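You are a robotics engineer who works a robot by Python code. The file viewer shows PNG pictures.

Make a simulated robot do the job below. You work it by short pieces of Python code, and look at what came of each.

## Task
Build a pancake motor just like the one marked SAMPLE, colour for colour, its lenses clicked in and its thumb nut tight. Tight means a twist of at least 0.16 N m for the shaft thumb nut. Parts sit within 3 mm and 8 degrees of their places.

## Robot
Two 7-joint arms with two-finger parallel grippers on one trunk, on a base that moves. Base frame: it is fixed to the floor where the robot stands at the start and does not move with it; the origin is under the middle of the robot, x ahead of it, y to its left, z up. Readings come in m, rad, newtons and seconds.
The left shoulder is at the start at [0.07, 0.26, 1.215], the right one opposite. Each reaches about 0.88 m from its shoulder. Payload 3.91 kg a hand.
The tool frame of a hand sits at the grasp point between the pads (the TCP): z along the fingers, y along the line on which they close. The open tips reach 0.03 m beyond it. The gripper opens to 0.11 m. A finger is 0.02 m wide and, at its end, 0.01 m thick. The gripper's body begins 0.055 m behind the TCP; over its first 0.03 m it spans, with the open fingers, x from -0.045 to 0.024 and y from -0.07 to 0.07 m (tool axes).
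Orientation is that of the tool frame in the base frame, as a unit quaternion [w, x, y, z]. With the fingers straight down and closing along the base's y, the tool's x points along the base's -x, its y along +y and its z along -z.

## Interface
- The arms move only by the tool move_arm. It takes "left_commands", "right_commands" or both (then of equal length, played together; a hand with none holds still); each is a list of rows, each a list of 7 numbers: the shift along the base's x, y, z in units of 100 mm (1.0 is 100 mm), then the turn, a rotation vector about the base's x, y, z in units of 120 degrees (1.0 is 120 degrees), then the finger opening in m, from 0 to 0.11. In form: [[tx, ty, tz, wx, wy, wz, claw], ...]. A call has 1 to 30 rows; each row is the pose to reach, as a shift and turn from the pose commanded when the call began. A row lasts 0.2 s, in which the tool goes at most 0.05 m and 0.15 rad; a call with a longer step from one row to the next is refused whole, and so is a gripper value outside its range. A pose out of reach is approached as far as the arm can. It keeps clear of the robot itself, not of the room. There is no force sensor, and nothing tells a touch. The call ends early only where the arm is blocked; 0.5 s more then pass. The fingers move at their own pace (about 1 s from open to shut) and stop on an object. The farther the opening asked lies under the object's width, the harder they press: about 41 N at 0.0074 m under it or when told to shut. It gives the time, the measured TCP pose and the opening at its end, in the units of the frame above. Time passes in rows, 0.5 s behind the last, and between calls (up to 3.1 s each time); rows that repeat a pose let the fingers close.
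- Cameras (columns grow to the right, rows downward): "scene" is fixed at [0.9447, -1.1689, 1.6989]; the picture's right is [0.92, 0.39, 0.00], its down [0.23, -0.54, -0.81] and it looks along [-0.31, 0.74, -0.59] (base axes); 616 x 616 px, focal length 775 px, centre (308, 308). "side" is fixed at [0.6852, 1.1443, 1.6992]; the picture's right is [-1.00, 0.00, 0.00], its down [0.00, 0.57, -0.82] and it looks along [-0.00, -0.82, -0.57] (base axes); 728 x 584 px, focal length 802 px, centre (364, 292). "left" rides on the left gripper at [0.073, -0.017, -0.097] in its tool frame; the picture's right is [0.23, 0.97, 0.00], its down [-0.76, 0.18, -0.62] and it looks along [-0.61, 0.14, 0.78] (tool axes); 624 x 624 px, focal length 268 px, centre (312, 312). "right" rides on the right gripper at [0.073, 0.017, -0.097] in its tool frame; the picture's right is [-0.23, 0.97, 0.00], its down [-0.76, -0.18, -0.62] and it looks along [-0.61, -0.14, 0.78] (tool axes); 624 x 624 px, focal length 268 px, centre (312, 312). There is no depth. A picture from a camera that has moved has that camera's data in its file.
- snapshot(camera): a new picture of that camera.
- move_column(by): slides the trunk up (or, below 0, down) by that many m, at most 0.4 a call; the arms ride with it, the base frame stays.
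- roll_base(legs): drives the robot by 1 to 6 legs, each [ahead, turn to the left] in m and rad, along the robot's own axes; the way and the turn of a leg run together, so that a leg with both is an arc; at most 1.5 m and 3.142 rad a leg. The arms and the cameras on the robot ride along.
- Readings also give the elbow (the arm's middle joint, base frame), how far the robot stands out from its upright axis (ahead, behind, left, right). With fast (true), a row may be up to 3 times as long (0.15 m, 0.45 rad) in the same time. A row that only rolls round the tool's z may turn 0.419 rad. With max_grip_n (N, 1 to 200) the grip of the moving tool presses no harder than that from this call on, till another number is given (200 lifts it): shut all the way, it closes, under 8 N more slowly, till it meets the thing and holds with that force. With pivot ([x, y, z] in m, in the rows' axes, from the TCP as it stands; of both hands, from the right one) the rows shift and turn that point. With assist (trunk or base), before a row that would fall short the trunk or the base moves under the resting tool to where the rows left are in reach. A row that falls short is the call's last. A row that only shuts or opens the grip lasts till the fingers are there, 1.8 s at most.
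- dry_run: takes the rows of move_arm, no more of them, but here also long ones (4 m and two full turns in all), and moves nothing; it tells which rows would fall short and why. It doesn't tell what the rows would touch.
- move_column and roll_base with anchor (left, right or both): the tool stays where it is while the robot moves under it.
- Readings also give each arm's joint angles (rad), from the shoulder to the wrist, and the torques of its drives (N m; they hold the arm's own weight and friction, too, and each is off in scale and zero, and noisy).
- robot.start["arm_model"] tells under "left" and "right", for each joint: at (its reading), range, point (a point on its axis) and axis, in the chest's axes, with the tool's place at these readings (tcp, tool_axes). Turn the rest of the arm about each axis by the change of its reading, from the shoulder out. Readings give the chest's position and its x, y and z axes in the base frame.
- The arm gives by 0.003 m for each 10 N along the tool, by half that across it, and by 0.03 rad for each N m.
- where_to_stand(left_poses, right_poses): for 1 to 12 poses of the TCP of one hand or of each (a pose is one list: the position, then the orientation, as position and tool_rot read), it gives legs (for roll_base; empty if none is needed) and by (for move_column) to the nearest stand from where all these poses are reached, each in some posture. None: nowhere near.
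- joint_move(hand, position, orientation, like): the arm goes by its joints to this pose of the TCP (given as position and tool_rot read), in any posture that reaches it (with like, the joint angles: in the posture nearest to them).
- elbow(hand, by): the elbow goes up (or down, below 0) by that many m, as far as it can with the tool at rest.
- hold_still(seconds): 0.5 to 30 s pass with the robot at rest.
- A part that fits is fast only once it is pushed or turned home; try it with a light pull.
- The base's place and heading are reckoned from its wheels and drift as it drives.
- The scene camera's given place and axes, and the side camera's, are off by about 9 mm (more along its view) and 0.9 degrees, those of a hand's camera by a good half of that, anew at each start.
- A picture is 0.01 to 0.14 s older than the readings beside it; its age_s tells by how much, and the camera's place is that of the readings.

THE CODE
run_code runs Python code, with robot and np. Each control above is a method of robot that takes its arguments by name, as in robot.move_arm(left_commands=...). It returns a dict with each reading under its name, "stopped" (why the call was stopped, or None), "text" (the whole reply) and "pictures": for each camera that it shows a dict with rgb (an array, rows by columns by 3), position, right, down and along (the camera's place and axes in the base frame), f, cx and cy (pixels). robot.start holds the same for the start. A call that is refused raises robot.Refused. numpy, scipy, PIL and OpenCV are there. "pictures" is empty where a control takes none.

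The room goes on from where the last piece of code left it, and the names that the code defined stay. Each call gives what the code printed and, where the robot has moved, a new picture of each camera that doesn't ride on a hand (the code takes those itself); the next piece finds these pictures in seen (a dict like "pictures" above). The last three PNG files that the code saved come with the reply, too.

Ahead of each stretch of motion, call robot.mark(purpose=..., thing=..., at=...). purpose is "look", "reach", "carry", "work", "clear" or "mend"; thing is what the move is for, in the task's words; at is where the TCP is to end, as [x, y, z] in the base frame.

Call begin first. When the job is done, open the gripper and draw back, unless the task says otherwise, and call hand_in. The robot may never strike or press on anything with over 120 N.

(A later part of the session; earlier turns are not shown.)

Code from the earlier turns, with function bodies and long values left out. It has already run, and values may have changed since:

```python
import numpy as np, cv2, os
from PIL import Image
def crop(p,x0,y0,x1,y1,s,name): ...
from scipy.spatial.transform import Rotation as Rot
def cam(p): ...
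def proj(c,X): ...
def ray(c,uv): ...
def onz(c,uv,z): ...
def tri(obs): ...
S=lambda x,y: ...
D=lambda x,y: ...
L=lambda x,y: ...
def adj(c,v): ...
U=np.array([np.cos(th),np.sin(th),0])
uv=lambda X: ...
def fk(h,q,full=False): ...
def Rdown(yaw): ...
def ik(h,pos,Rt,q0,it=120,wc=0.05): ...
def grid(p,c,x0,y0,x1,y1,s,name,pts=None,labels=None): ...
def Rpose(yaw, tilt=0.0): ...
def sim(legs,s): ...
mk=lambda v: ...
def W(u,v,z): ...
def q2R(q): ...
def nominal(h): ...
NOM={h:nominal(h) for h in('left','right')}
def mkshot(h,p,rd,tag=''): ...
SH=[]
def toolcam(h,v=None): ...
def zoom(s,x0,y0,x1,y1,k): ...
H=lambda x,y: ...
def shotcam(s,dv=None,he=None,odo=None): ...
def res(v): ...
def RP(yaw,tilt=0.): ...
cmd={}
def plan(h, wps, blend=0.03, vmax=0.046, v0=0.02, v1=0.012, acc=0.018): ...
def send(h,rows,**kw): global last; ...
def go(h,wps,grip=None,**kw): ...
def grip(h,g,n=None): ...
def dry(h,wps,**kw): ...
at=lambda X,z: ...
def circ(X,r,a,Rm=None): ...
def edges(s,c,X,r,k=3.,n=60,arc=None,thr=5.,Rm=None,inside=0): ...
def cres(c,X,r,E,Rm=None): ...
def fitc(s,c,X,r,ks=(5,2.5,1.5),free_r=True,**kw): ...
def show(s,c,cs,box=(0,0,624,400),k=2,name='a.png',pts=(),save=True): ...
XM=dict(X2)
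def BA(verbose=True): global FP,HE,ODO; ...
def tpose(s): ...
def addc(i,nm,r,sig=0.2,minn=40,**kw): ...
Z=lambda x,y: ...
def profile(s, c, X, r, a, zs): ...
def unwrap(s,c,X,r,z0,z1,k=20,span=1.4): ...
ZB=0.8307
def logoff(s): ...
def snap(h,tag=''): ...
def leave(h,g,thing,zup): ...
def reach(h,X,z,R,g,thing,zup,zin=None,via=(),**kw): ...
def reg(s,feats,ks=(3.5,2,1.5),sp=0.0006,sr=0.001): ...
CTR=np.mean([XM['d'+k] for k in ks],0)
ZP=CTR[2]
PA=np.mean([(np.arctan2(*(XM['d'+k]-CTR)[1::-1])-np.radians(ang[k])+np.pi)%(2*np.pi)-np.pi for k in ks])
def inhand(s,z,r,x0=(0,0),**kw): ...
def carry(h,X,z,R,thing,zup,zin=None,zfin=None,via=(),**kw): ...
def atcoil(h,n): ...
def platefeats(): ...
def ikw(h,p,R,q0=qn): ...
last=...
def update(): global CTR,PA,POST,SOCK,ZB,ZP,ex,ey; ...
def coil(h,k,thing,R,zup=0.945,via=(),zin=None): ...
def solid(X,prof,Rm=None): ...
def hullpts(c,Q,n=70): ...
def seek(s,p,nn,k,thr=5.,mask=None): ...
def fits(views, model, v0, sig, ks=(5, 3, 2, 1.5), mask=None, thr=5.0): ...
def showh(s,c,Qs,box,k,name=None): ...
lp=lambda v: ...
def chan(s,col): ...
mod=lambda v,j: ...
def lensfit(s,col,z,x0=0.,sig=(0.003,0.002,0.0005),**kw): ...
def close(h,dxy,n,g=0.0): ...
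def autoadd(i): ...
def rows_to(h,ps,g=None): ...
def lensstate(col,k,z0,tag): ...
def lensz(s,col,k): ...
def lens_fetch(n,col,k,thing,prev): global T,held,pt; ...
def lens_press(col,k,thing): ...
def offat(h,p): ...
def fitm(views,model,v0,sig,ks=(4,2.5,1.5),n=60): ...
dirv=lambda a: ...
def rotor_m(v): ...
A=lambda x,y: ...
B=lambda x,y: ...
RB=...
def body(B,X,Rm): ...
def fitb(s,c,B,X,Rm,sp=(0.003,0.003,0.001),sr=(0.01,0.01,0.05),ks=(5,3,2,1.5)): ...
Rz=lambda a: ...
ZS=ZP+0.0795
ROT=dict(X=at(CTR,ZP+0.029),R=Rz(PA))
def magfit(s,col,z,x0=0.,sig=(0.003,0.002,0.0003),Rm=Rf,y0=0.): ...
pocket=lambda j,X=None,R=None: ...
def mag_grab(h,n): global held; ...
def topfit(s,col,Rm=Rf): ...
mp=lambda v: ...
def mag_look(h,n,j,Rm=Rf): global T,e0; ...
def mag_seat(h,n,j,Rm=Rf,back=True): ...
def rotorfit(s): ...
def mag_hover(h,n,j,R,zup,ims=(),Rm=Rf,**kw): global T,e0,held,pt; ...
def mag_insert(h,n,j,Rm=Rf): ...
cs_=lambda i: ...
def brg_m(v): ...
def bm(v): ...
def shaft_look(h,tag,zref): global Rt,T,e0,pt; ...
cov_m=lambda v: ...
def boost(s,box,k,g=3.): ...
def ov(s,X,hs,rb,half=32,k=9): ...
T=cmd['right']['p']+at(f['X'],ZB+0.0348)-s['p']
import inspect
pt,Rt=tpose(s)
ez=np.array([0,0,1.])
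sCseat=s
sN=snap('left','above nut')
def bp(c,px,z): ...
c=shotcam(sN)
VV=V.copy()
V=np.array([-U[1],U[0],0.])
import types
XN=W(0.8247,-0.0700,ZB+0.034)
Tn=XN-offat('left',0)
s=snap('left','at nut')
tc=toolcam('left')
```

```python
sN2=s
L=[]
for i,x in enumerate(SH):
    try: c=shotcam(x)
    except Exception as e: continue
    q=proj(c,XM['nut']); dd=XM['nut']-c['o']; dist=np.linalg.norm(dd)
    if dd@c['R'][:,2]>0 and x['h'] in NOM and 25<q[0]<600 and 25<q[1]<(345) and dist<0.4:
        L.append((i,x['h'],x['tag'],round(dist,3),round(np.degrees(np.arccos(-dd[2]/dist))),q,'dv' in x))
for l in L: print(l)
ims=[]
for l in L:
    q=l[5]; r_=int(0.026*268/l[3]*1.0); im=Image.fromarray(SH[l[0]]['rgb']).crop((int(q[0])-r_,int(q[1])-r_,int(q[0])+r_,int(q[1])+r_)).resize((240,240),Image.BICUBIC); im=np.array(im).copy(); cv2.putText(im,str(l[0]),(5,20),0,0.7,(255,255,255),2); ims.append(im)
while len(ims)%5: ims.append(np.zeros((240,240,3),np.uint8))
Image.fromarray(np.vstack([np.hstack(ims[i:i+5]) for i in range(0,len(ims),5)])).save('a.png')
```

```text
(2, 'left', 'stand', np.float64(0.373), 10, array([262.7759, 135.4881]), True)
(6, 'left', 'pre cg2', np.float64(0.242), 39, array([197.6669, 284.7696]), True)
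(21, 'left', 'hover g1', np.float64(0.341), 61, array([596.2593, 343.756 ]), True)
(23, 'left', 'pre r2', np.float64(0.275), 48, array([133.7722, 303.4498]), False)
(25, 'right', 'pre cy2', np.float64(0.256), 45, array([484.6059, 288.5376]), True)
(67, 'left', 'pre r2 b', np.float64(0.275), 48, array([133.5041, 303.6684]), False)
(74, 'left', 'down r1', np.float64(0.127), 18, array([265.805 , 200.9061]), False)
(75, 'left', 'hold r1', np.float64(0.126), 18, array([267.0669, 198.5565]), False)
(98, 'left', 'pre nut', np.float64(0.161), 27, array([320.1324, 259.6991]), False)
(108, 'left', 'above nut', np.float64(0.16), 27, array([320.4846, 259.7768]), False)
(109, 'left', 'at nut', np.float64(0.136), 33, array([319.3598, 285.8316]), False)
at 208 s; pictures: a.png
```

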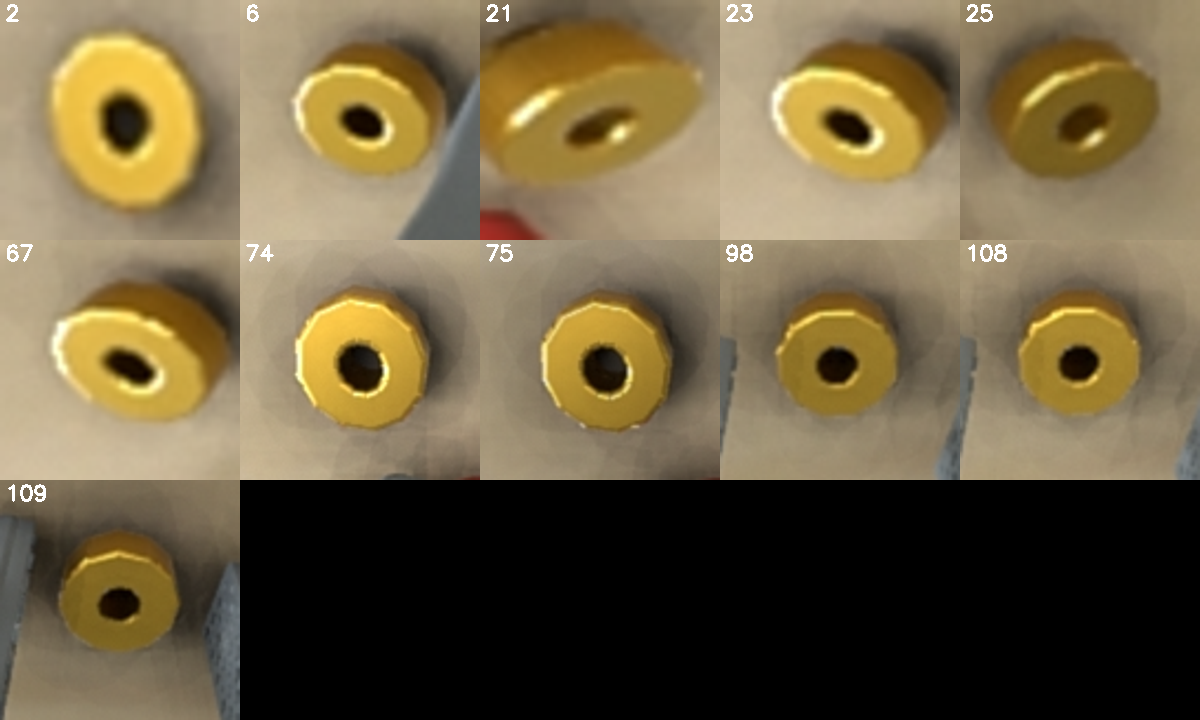

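```python
def nutpts(X,r,hh,a0,Rm=None,bev=0.0006):
    Rm=np.eye(3) if Rm is None else Rm; aa=a0+np.arange(12)*np.pi/6; out=[]
    for rr,z in ((r-bev,0),(r,-bev),(r,-hh+bev),(r-bev,-hh)):
        out.append(np.asarray(X)+(Rm@np.stack([rr*np.cos(aa),rr*np.sin(aa),np.full(12,z)])).T)
    return np.concatenate(out)
idx=[2,6,21,23,25,74,75,98,108,109]
def nb(x):
    im=x['rgb'].astype(float); v=(im[...,0]-im[...,2])/(im.sum(-1)+30)*300
    return dict(x,rgb=np.stack([v,v,v],-1)*0.6)
views=[(nb(SH[i]),shotcam(SH[i])) for i in idx]
a0=np.radians(8.75+3.8)
def model(v,j): return nutpts(v[:3]+v[6+3*j:9+3*j],v[3],v[4],v[5])
o=fits(views,model,np.r_[XM['nut'],0.013,0.009,a0,np.zeros(3*len(idx))],np.r_[[0.003]*3,0.002,0.003,0.1,[0.0007]*(3*len(idx))],ks=(4,2.5,1.5))
v=o['v']; print(uv(v[:3]),v[2]-ZB,v[3:5]*1e3,np.degrees(v[5])-8.75,o['n'],o['N'],o['rms']); print(np.round(v[6:].reshape(-1,3)*1e3,2))
ims=[]
for j,i in enumerate(idx):
    c=views[j][1]; q=proj(c,v[:3]); r_=int(0.024*268/np.linalg.norm(v[:3]-c['o'])); b=(int(q[0])-r_,int(q[1])-r_,int(q[0])+r_,int(q[1])+r_)
    im=showh(SH[i],c,[model(v,j)],b,240/(2*r_)); ims.append(cv2.resize(im,(240,240)))
Image.fromarray(np.vstack([np.hstack(ims[i:i+5]) for i in range(0,len(ims),5)])).save('a.png')
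Xn=v[:3]+v[-3:]; print('in tool',sN2['R'].T@(Xn-sN2['p'])*1e3)
NUT=v[:6].copy()
```

```text
[ 0.8252 -0.0697  0.8469] 0.015403060196045315 [12.4572 10.3689] 6.518188442595346 551 694 0.25829542207055306
[[ 0.1   1.    0.38]
 [-0.11 -0.09 -0.92]
 [-0.27 -0.16 -0.79]
 [ 0.81 -0.27 -0.37]
 [-0.52  0.47 -0.45]
 [ 0.2   0.06  0.84]
 [ 1.26  0.56  0.36]
 [-0.4  -0.72  0.55]
 [-0.53 -0.52  0.02]
 [-0.5  -0.32  0.41]]
in tool [-0.359 -1.158 19.145]
at 208 s; pictures: a.png
```

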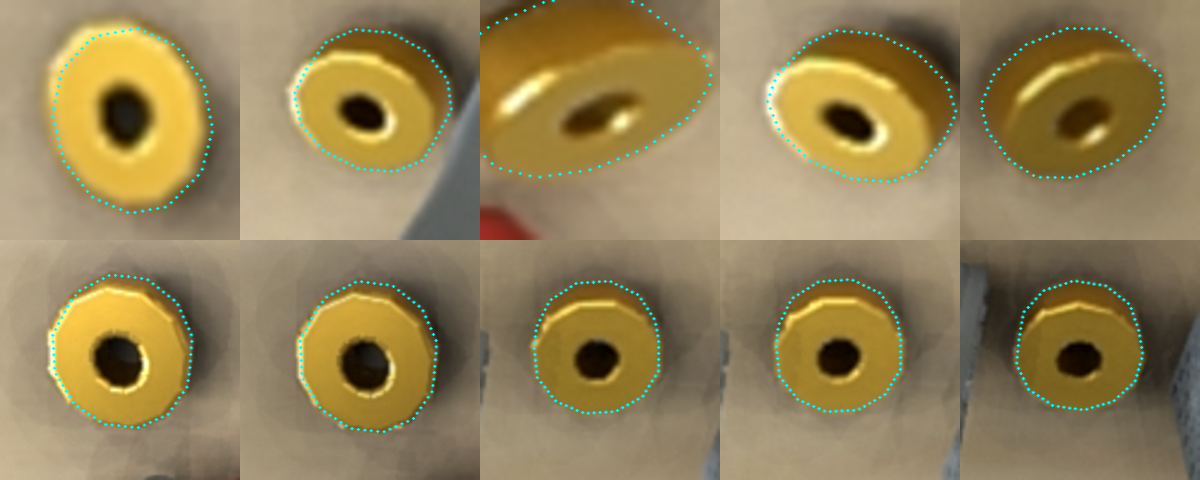

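```python
close('left',(-0.0003,-0.0011),25)
s=snap('left','hold nut'); crop(s,265,215,385,335,8,'a.png')
def nutfit(s,z,r=None,x0=(0,0),a0=np.radians(15),ch=False):
    Rm=np.diag([1.,-1,-1])
    m=lambda v,j: nutpts([v[0],v[1],z],v[2],v[3],v[4],Rm)
    o=fits([(nb(s),toolcam(s['h']))],m,[x0[0],x0[1],0.0126,0.0102,a0],[0.003,0.003,0.001,0.0005,0.1],ks=(4,2.5,1.5))
    print('nut in hand',np.round(o['v'][:4]*1e3,2),np.degrees(o['v'][4]),o['n'],o['N'],round(o['rms'],2)); return o['v'],m(o['v'],0)
zt=s['p'][2]-NUT[2]; print(zt)
v,Q=nutfit(s,zt); showh(s,tc,[Q],(265,215,385,335),8,'b.png')
inhand(s,zt+0.0005,0.0042)
print(s['tq'])
```

```text
left 2 rows t 208.9 uv [ 0.826  -0.0703  0.8649] err mm [-0.7  0.2  0.4] mrad [-1.  4.  1.] gap 0.0245 q [ 1.65  0.19 -2.08  1.37 -1.1   0.18  2.57] cz 1.2157
0.01865425004442567
nut in hand [ 0.49  0.25 12.35 10.84] 22.01233713426625 52 68 0.29
in hand [ 0.57 -0.14 19.15] 4.16 52 0.25
[20.23 -2.83  6.38 -5.16 -0.02  0.07 -0.15]
at 209 s; pictures: scene, side, a.png, b.png
```

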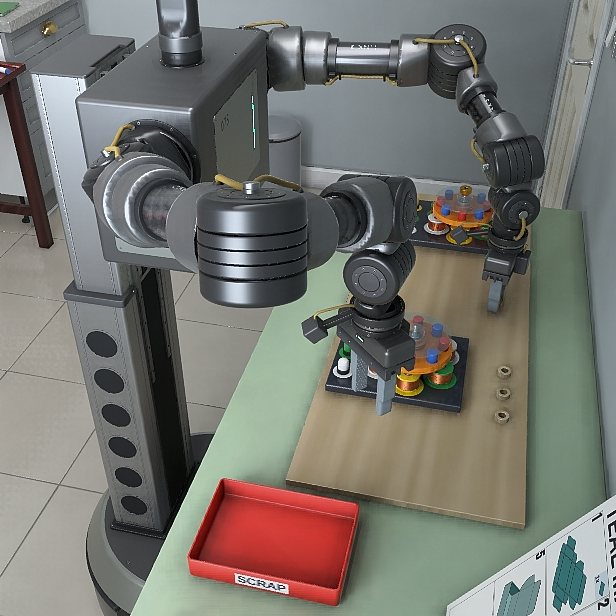

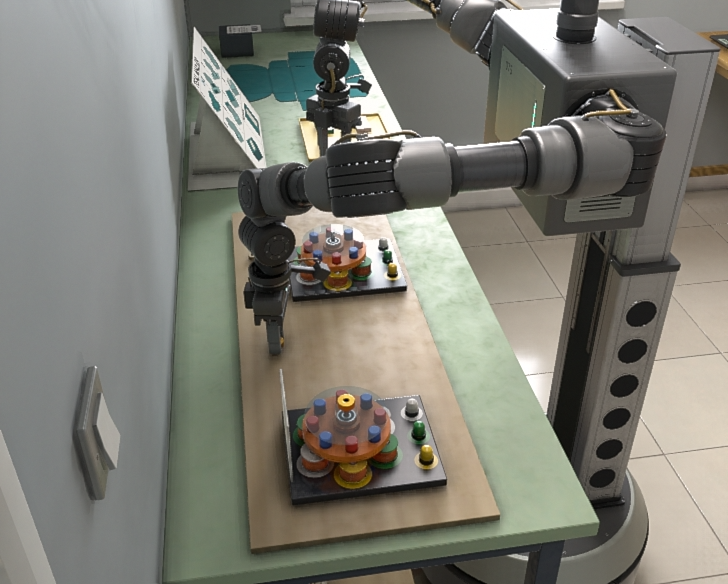

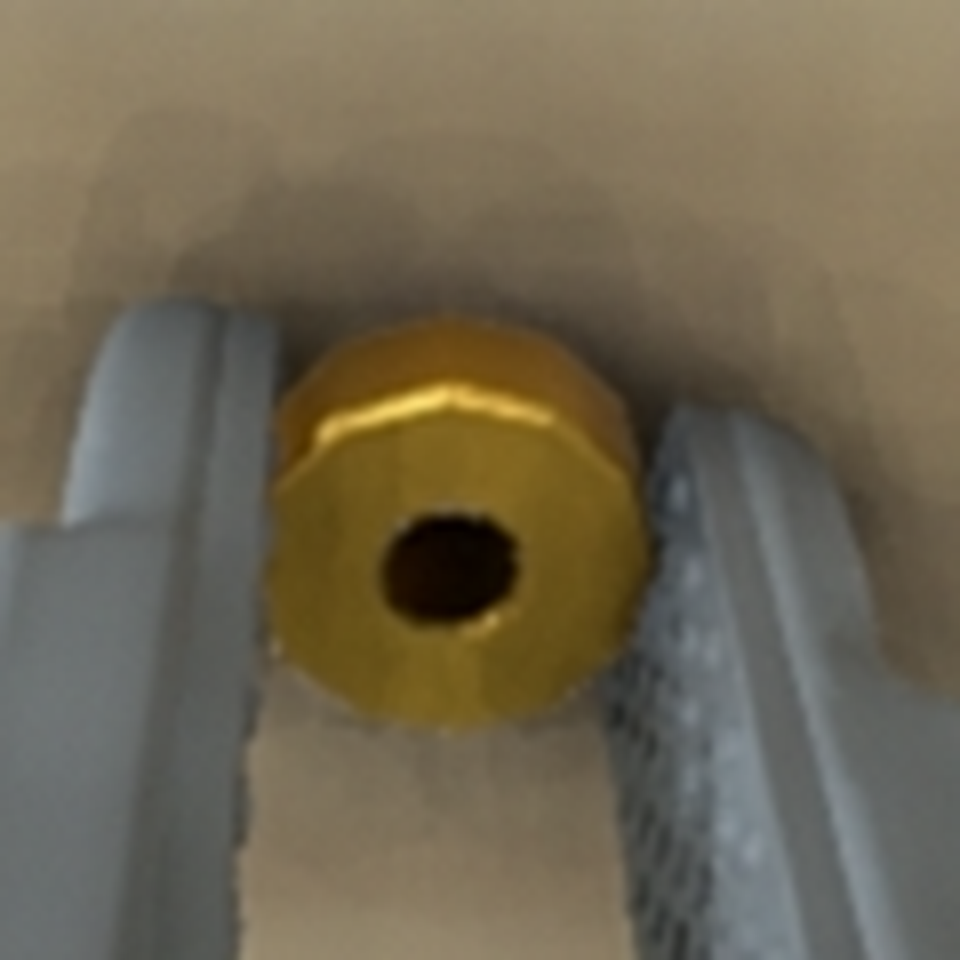

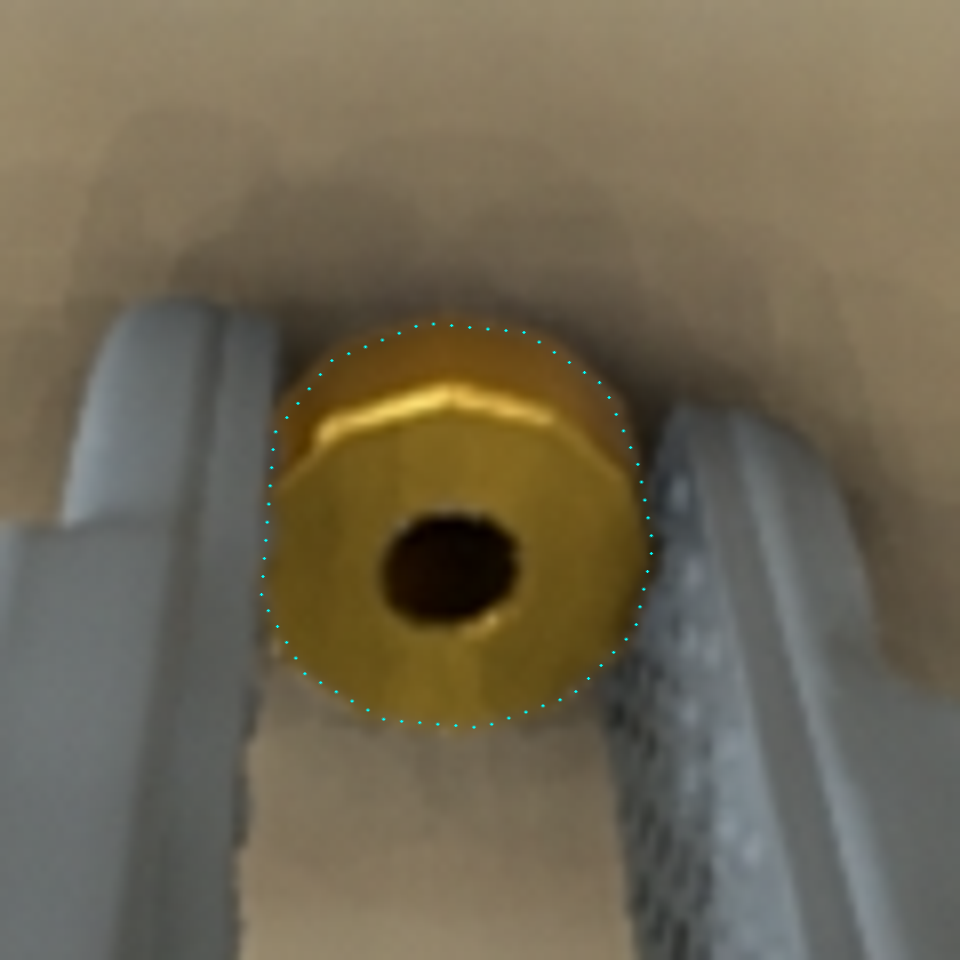

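```python
held=np.array([0.00055,0.0,0.0341]); sHold=s
Xs=at(CTR,0)-at(RP(-25)@held,0)
Tq=at(Xs,ZS+held[2]+0.007)-offat('left',0)
print(dry('left',[(at(cmd['left']['p'],0.985),None,None),(at(Tq,0.99),RP(-25),None),(Tq,None,None)])['text'])
carry('left',Xs,ZS+held[2]+0.007,RP(-25),'thumb nut',0.985,zin=0.99,zfin=ZS+held[2])
s,dlt=shaft_look('left','hover nut',ZS)
Image.fromarray(s['rgb']).save('a.png'); crop(s,265,215,385,335,8,'b.png')
inhand(s,0.01915,0.0042)
```

```text
every row is in reach
every row is in reach
left 10 rows t 211.3 uv [ 0.6978 -0.2875  0.9677] err mm [-2.7 -0.3  1.1] mrad [-2.  1. -1.] gap 0.0243 q [ 1.82 -0.23 -1.84  1.53 -1.25  0.26  2.89] cz 1.2165
reg [-0.1  -0.14  0.16] [-0.2  0.1 -1.1] inl [(42, 47), (38, 50), (18, 32), (7, 30), (4, 25), (21, 32), (36, 37), (53, 54), (80, 80)]
hover nut delta [ 0.9172 -0.2445 -8.2084] off [-2.0848 -0.477   1.8348] [17.35  1.52  7.78 -5.06  0.11 -0.01 -0.12]
in hand [ 0.26  0.08 19.15] 4.55 60 0.18
at 211 s; pictures: scene, side, a.png, b.png
```

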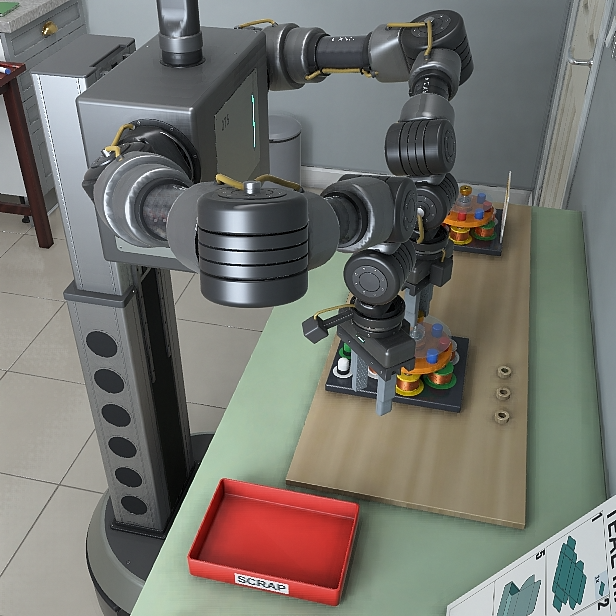

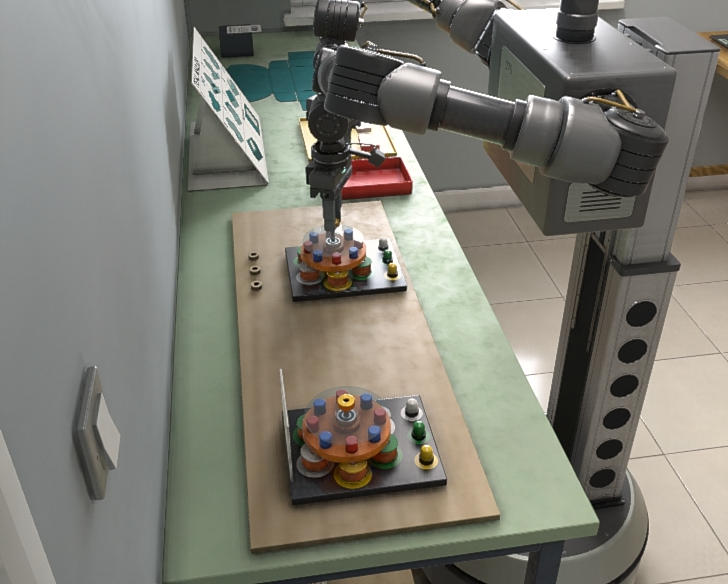

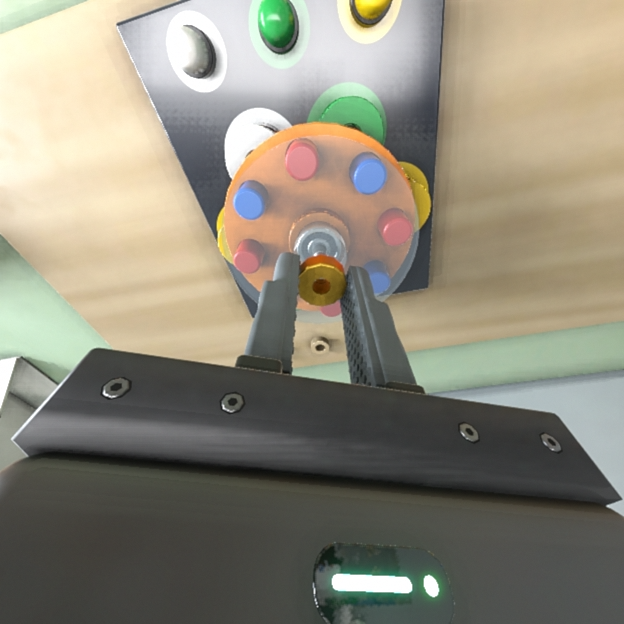

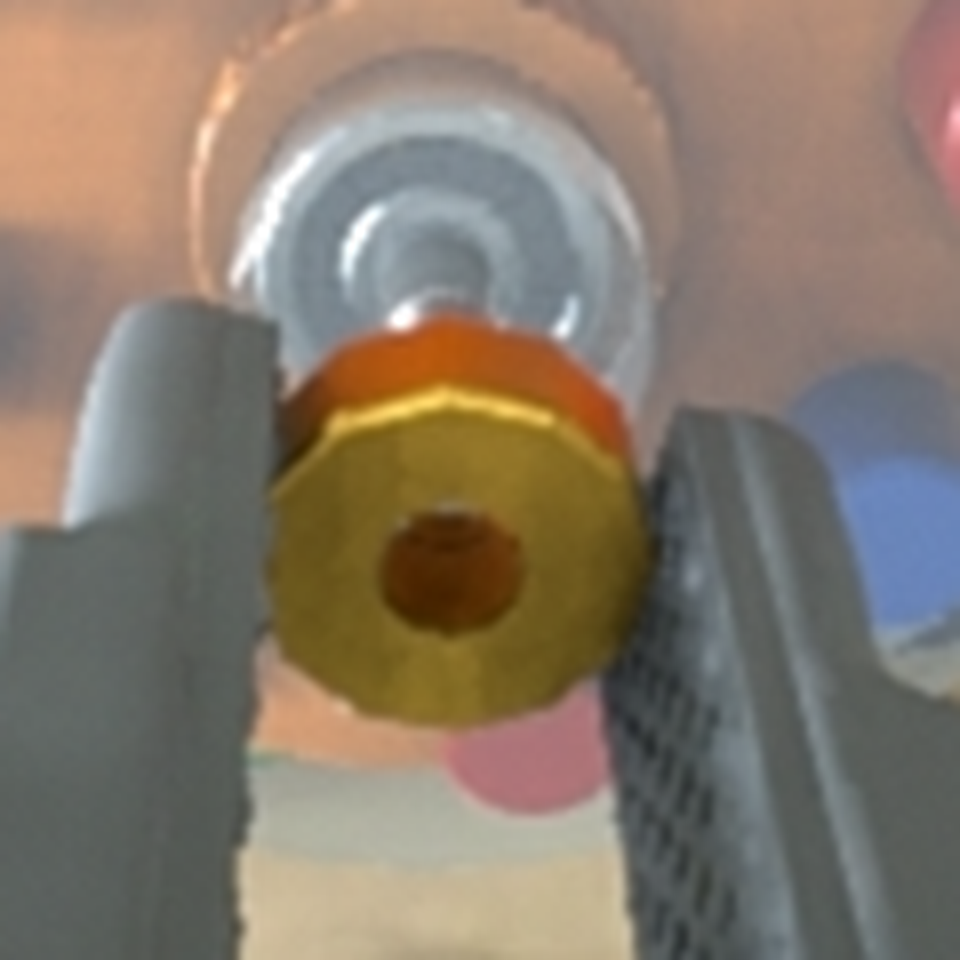

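```python
held=np.array([0.0004,0.00005,0.0341])
c=shotcam(s)
for z_,r_ in ((ZP+0.0586,0.014),(ZP+0.0586,0.0065)):
    f_=fitc(s,c,at(CTR,z_),r_,arc=None); print(uv(f_['X']-CTR)*1e3,f_['r'],f_['n'])
show(s,c,[(at(CTR,ZP+0.0586),0.014),(at(CTR,ZP+0.0586),0.004),(at(CTR,ZP+0.0705),0.004),(at(CTR,ZP+0.0705),0.016),(at(CTR,ZS),0.0028),(pt+Rt@held,0.0045)],(265,195,385,315),8,'a.png')
```

```text
[-1.1179  0.6802 58.6   ] 0.014071411916214777 38
[-1.4751 -1.284  58.6   ] 0.005997548417184768 34
at 211 s; pictures: a.png
```

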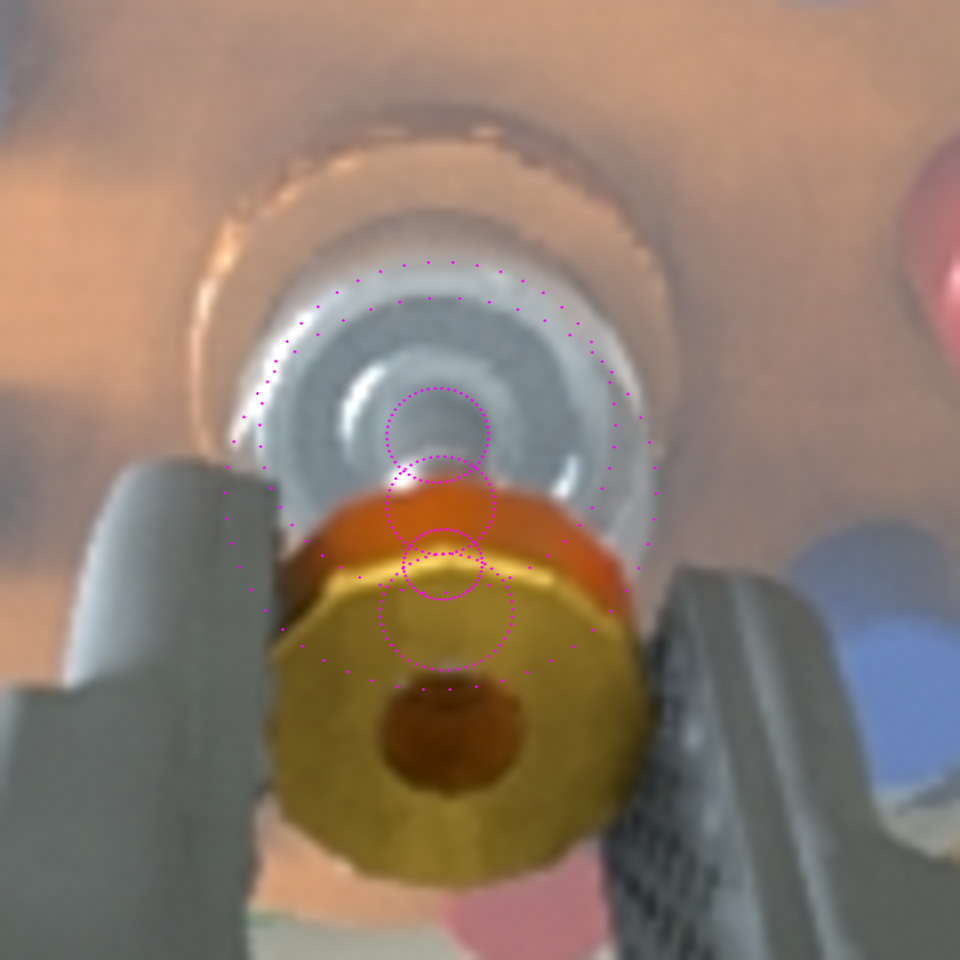

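```python
sHover=s
dlt=at(CTR,ZS+0.0015)-(pt+Rt@held); Pq=cmd['left']['p']+dlt
send('left',rows_to('left',[Pq+ez*0.0025,Pq]))
s,dlt=shaft_look('left','nut tip',ZS)
c=shotcam(s)
show(s,c,[(at(CTR,ZP+0.0586),0.014),(at(CTR,ZP+0.0586),0.004),(at(CTR,ZP+0.0705),0.016),(at(CTR,ZS),0.0028),(pt+Rt@held,0.0045)],(265,195,385,315),8,'a.png')
```

```text
left 2 rows t 212.0 uv [ 0.6986 -0.2877  0.961 ] err mm [-1.6 -1.4  2.7] mrad [-2.  1. -1.] gap 0.0243 q [ 1.81 -0.23 -1.85  1.52 -1.25  0.25  2.88] cz 1.2165
reg [-0.44  0.67 -0.55] [-0.2  0.1 -1.4] inl [(41, 49), (39, 49), (20, 33), (13, 31), (8, 22), (19, 31), (34, 34), (50, 50), (80, 80)]
nut tip delta [-0.3355  0.8092 -1.3863] off [-1.7511 -1.3004  1.7211] [17.47  0.92  7.31 -5.14  0.03  0.   -0.12]
at 212 s; pictures: scene, side, a.png
```

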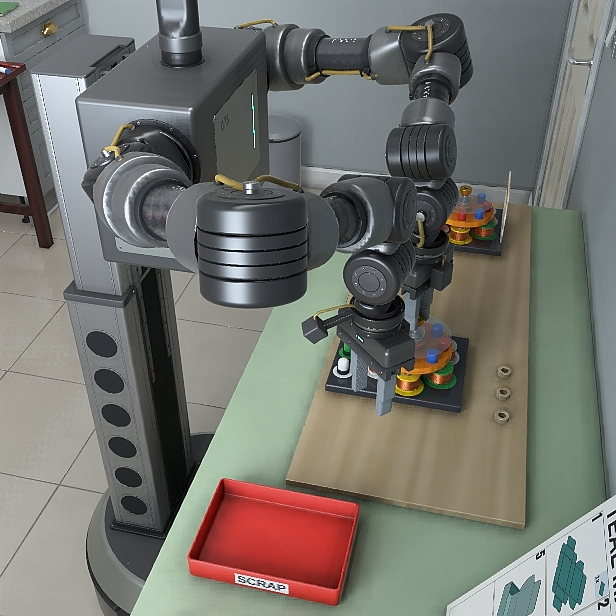

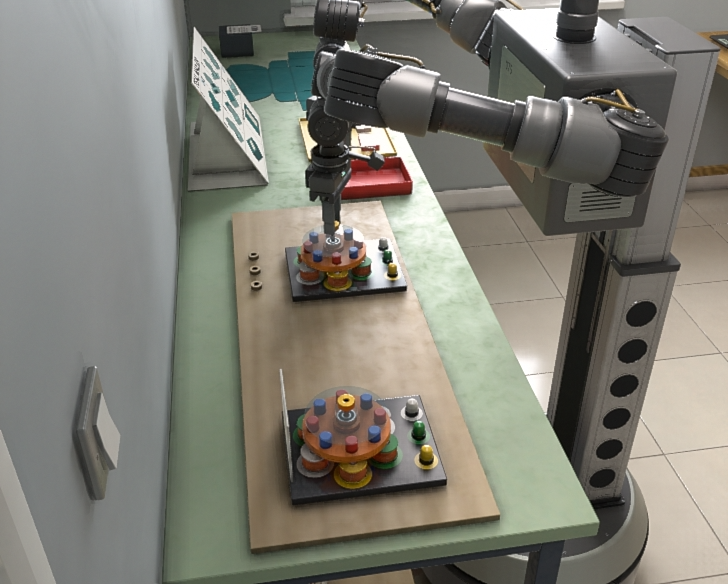

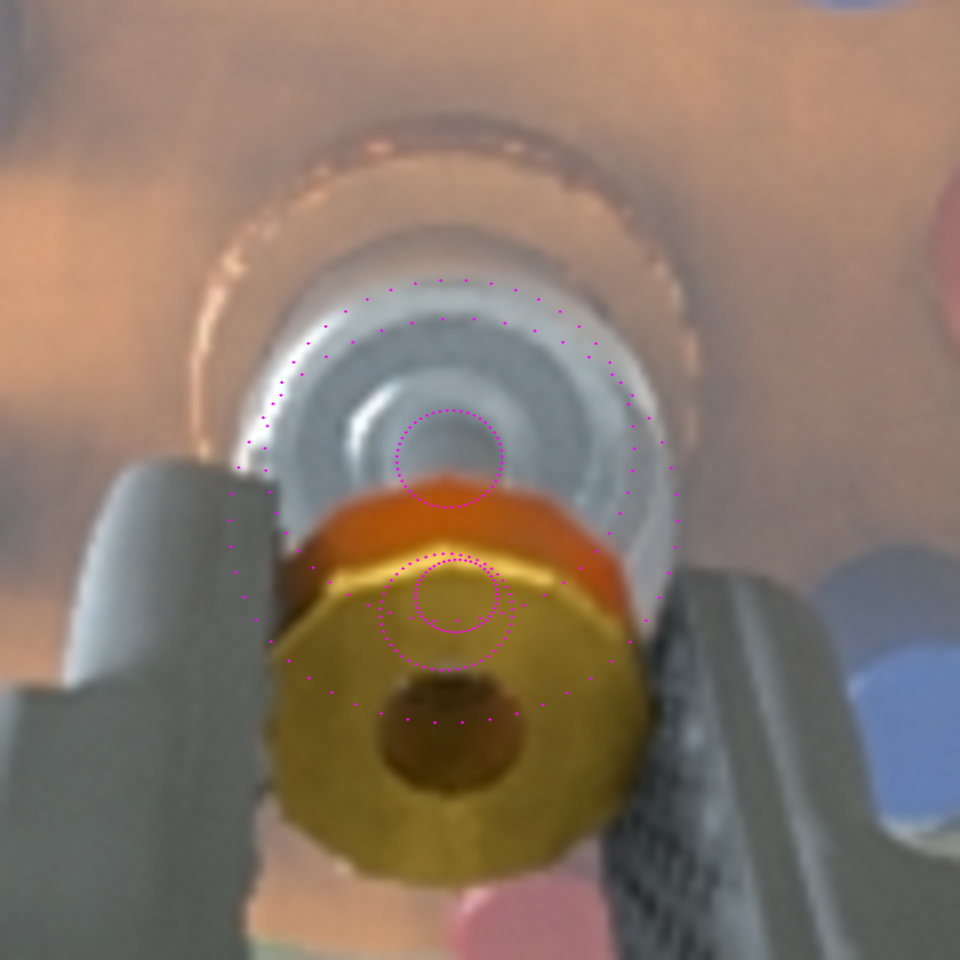

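```python
P0=T.copy()
send('left',rows_to('left',[P0+ez*0.001,P0-ez*0.001,P0-ez*0.0035]))
s,dlt=shaft_look('left','nut on',ZS)
c=shotcam(s)
show(s,c,[(at(CTR,ZP+0.0586),0.014),(at(CTR,ZP+0.0586),0.004),(at(CTR,ZP+0.0705),0.016),(at(CTR,ZS),0.0028),(pt+Rt@held,0.0045)],(265,195,385,315),8,'a.png')
inhand(s,0.01915,0.0045)
```

```text
left 3 rows t 212.9 uv [ 0.6982 -0.2869  0.9561] err mm [-1.3 -1.9  3.1] mrad [-4.  1. -1.] gap 0.0247 q [ 1.8  -0.23 -1.85  1.52 -1.24  0.24  2.88] cz 1.216
reg [-0.1   0.64  0.09] [ 0.2 -0.  -1.8] inl [(44, 48), (37, 49), (18, 29), (13, 33), (6, 18), (21, 28), (33, 33), (49, 49), (78, 79)]
nut on delta [-0.1126 -0.125   2.1197] off [-1.602  -1.115   3.1011] [15.61  0.67  5.64 -4.96 -0.01  0.19 -0.17]
in hand [ 0.39  0.03 19.15] 4.56 60 0.15
at 213 s; pictures: scene, side, a.png
```

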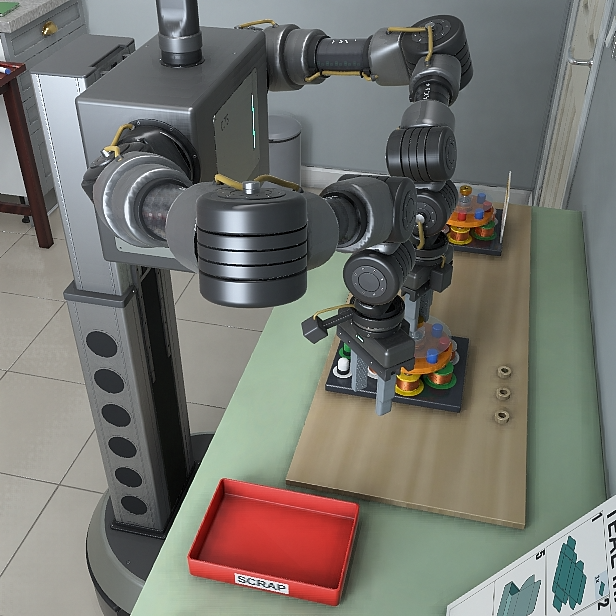

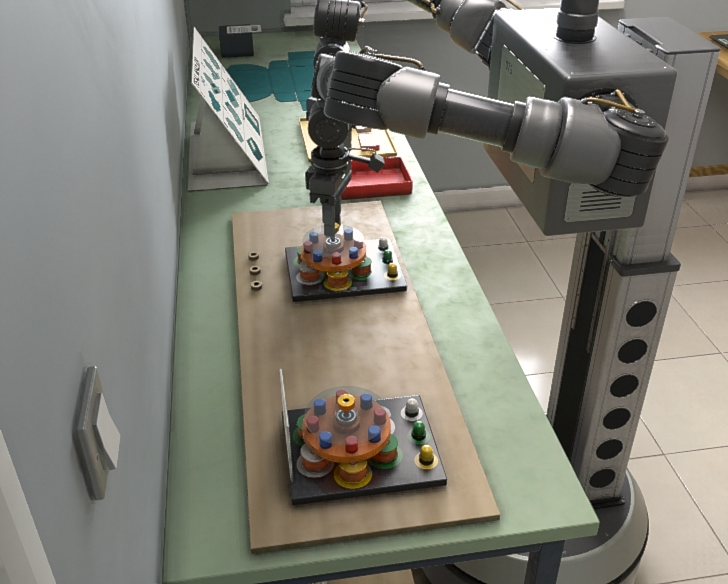

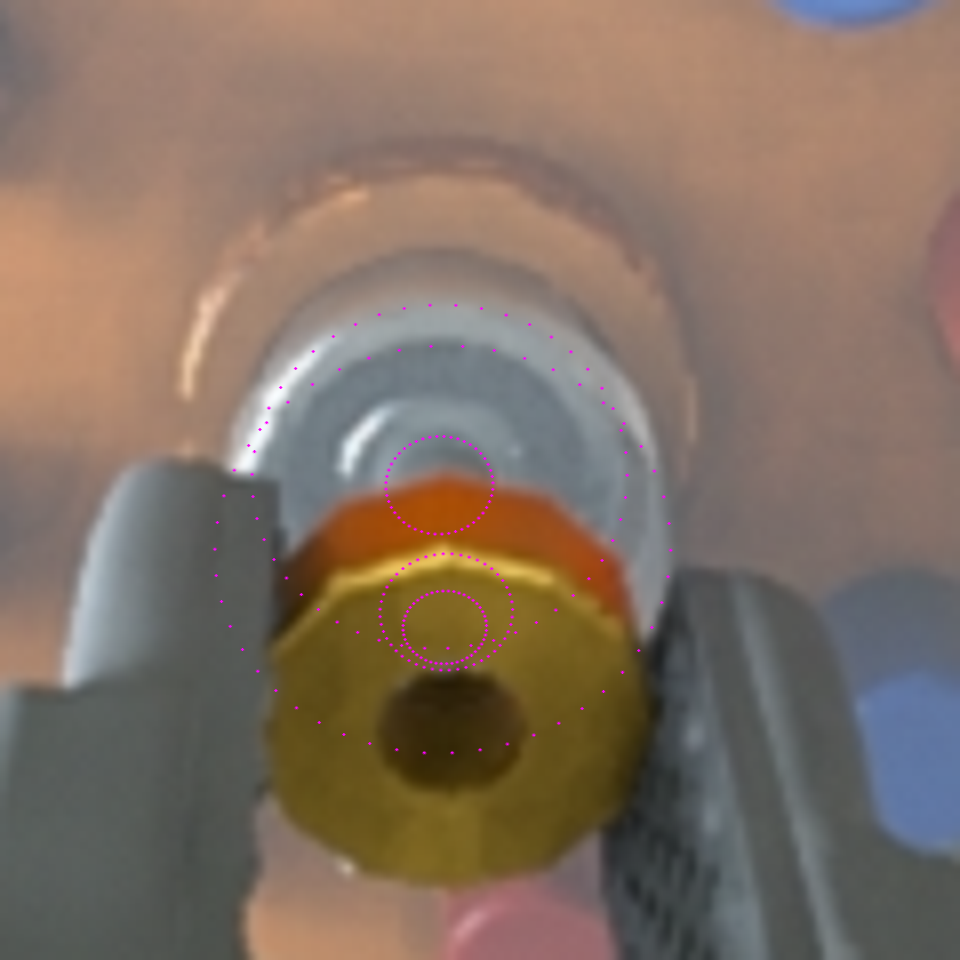

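```python
sOn=s
print([np.round(b[0],4) for b in RB]); print(uv(ROT['X']), np.degrees(PA))
def magmodel(v):
    return [(at(CTR,0)+np.array([v[0]+v[3]*np.cos(PA+v[5]+j*np.pi/4),v[1]+v[3]*np.sin(PA+v[5]+j*np.pi/4),v[2]]),v[4]) for j in range(8)]
rp=np.hypot(*RB[0][0][:2]); print(rp)
vs=[(x,shotcam(x)) for x in (sCseat,sHover,sOn)]
best=None
for z0 in (0.052,0.055,0.058):
    v,inl=fitm(vs,magmodel,[0,0,ZP+z0,rp,0.007,np.radians(1)],[0.001,0.001,0.004,0.001,0.001,0.03],ks=(3,2,1.5))
    print(uv(np.r_[v[:2],0])*1e3,v[2]-ZP,v[3:5],np.degrees(v[5]),inl)
    sc=sum(i[0] for i in inl)
    if best is None or sc>best[0]: best=(sc,v)
MG=best[1]
show(sOn,shotcam(sOn),magmodel(MG),(200,120,450,340),4,'a.png')
```

```text
[array([0.0489, 0.    , 0.0118]), array([0.0345, 0.0345, 0.0118]), array([0.    , 0.0489, 0.0118]), array([-0.0345,  0.0345,  0.0118]), array([-0.0489,  0.    ,  0.0118]), array([-0.0345, -0.0345,  0.0118]), array([-0.    , -0.0489,  0.0118]), array([ 0.0345, -0.0345,  0.0118]), array([0.    , 0.    , 0.0118]), array([0.    , 0.    , 0.0215]), array([0.    , 0.    , 0.0175])]
[ 0.6961 -0.288   0.8769] 8.612651502016734
0.04885214790527102
[-0.0955 -0.1607  0.    ] 0.056330137605448916 [0.0487 0.0081] 0.41751936526006794 [(35, 113), (39, 108), (54, 111), (65, 115), (80, 165), (97, 174), (118, 176), (27, 50)]
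[-0.0486 -0.051   0.    ] 0.05672334968307602 [0.0491 0.0082] 0.4440165304362437 [(58, 135), (84, 136), (56, 115), (69, 147), (87, 167), (102, 173), (85, 179), (30, 56)]
[ 0.0533 -0.3288  0.    ] 0.05776414952812303 [0.0486 0.008 ] -0.36707855822417235 [(75, 141), (43, 102), (64, 124), (86, 165), (104, 170), (116, 174), (109, 178), (36, 54)]
at 213 s; pictures: a.png
```

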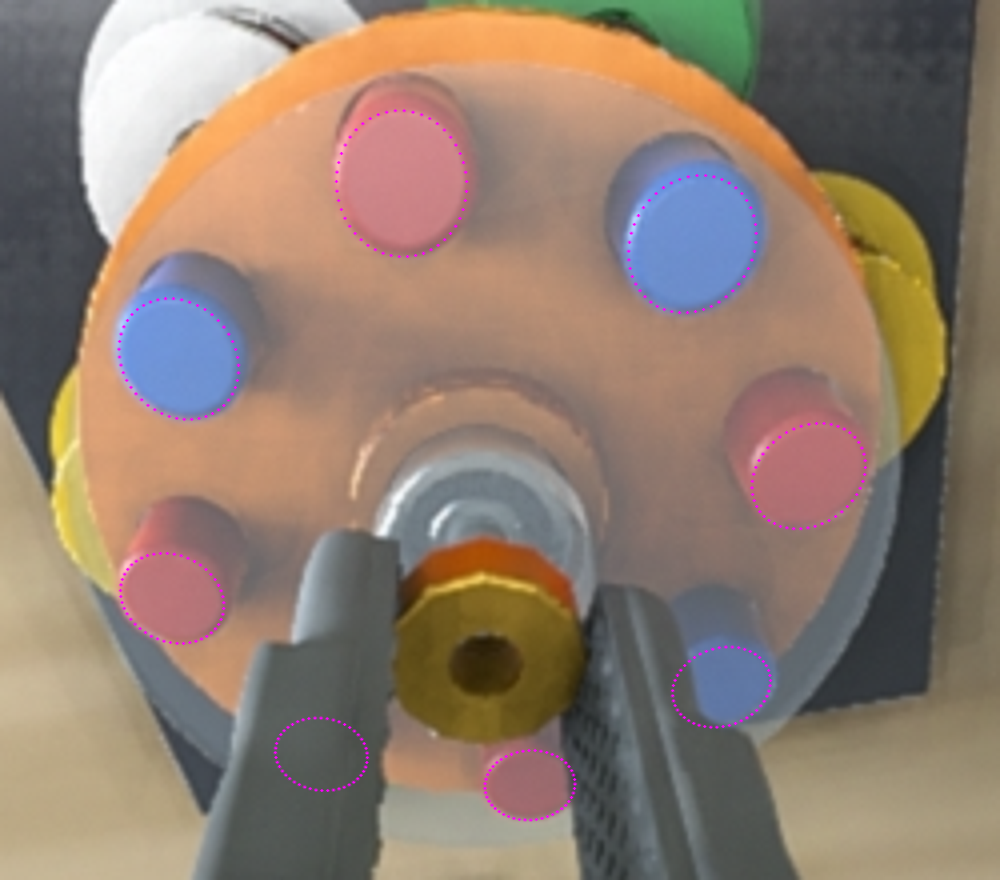

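```python
TW=[]
def twrows(ang,dz,step,g=None,dxy=(0,0),pv=True):
    # ang>0: clockwise seen from above, about the nut's axis
    n=int(np.ceil(abs(ang)/step-1e-9)); g=cmd['left']['g'] if g is None else g; rows=[]; o=cmd['left']['R']@np.r_[held[:2],0]*(1 if pv else 0)
    for k in range(1,n+1):
        t=k/n; a=-ang*t; sh=o-Rot.from_euler('z',a).as_matrix()@o+np.array([dxy[0],dxy[1],dz])*t
        rows.append([*[float(x) for x in sh*10],0.,0.,float(a/np.radians(120)),float(g)])
    return rows
def nutlook(tag):
    global pt,Rt,s
    s=snap('left',tag); n=reg(s,platefeats()); pt,Rt=tpose(s); B=pt+Rt@held
    dw=Rot.from_matrix(s['R']@cmd['left']['R'].T).as_rotvec()
    print(tag,'nut bottom above plate %.2f'%((B[2]-ZP)*1e3),'xy',np.round(uv(B-CTR)[:2]*1e3,2),'off',np.round(uv(pt-cmd['left']['p'])*1e3,2),'q7',last['left_joint angles'][6],'tq',s['tq'],'lag',round(dw[2]*1e3,1))
    TW.append((tag,B[2]-ZP,s['tq'][6],last['left_joint angles'][6])); return s
robot.mark(purpose='work',thing='thumb nut',at=at(CTR,ZP+0.0705+held[2]).tolist())
try:
    send('left',twrows(2.4,-0.0010,0.4))
except robot.Refused as e:
    print('refused',e)
else:
    s=nutlook('tw1'); Image.fromarray(s['rgb']).save('a.png'); crop(s,265,195,385,335,7,'b.png')
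```

```text
left 6 rows t 214.4 uv [ 0.6975 -0.2867  0.9551] err mm [-1.1 -1.1  4.4] mrad [-6. -0.  6.] gap 0.0242 q [ 1.96 -0.29 -2.09  1.58 -0.93  0.37  0.62] cz 1.2174
reg [-1.15  0.2  -0.29] [ 0.2  0.5 -1.2] inl [(12, 31), (17, 36), (5, 24), (28, 37), (42, 50), (29, 41), (68, 78), (28, 33), (48, 62)]
tw1 nut bottom above plate 77.19 xy [-0.05  0.14] off [-1.84 -1.05  3.91] q7 0.625 tq [14.57  2.57  2.92 -4.98 -0.45  0.12 -0.17] lag 6.6
at 214 s; pictures: scene, side, a.png, b.png
```

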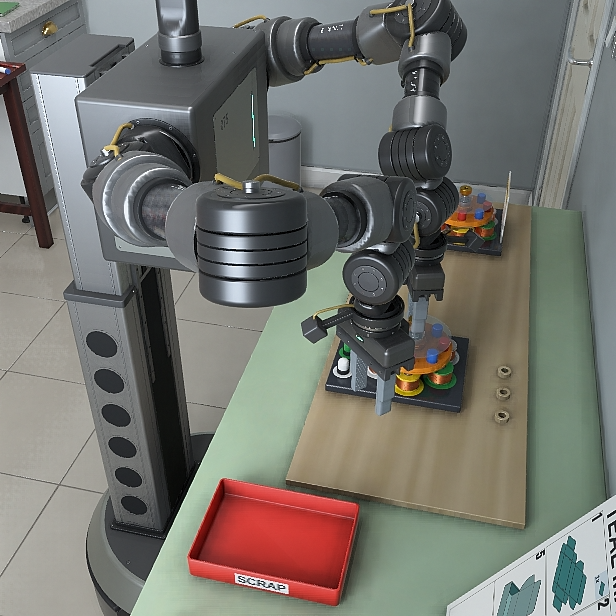

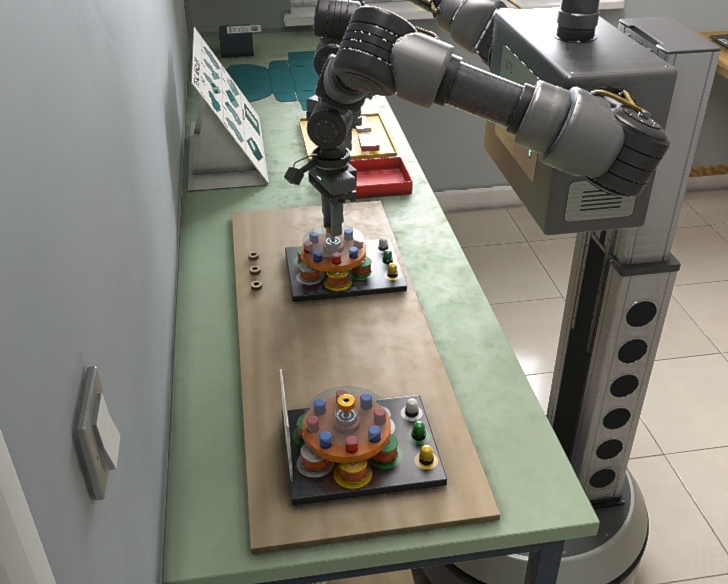

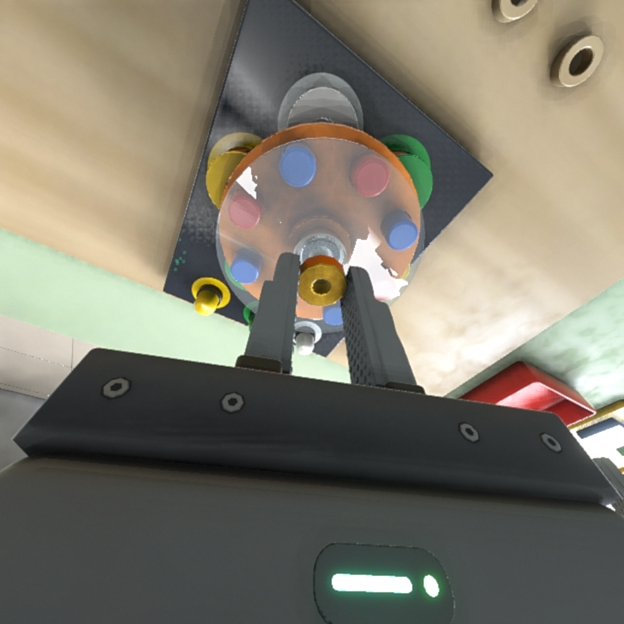

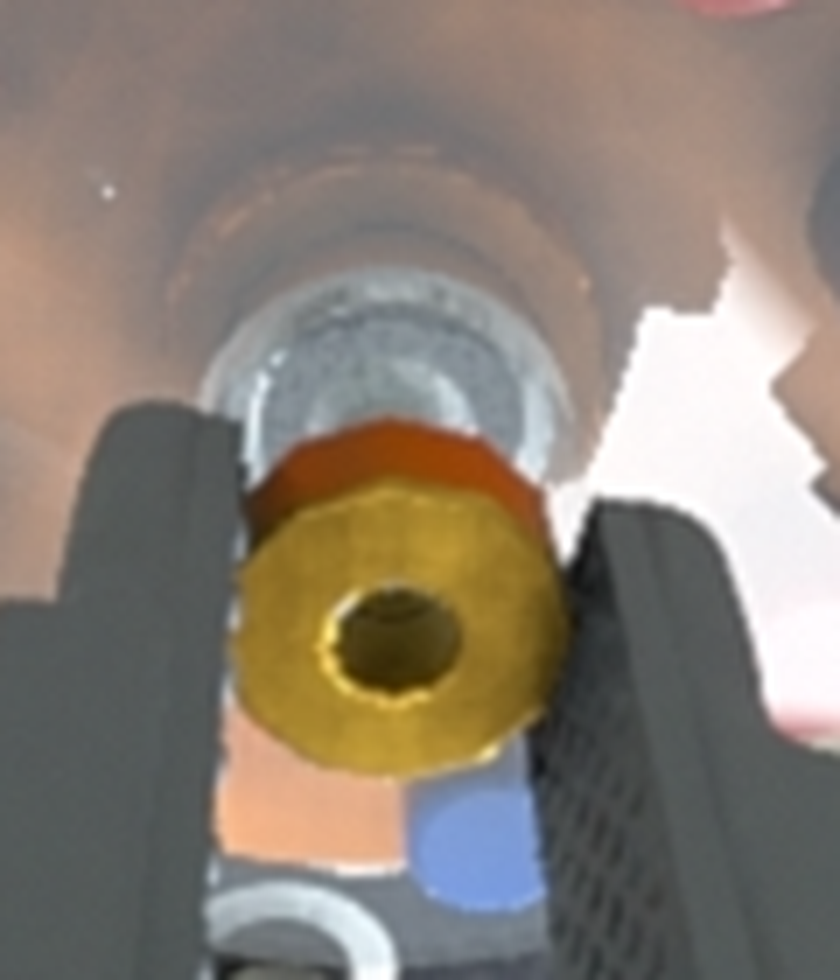

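```python
send('left',twrows(3.3,-0.0005,0.415))
s=nutlook('tw2'); Image.fromarray(s['rgb']).save('a.png'); crop(s,265,195,385,335,7,'b.png'); inhand(s,0.01915,0.0045)
```

```text
left 8 rows t 216.5 uv [ 0.6983 -0.2866  0.9546] err mm [-2.3 -1.1  3.4] mrad [ 0.  2. -4.] gap 0.0242 q [ 1.98 -0.3  -2.12  1.58 -0.89  0.38 -2.67] cz 1.2167
reg [ 0.16 -0.03 -0.35] [-0.2 -0.4 -0.1] inl [(31, 49), (46, 54), (29, 35), (5, 20), (19, 52), (15, 36), (70, 73), (58, 58), (29, 29)]
tw2 nut bottom above plate 76.04 xy [ 0.14 -0.04] off [-1.61 -1.32  3.26] q7 -2.67 tq [14.4   2.84  2.83 -4.91 -0.36  0.15 -0.16] lag -3.4
in hand [ 0.47 -0.12 19.15] 4.4 48 0.28
at 216 s; pictures: scene, side, a.png, b.png
```

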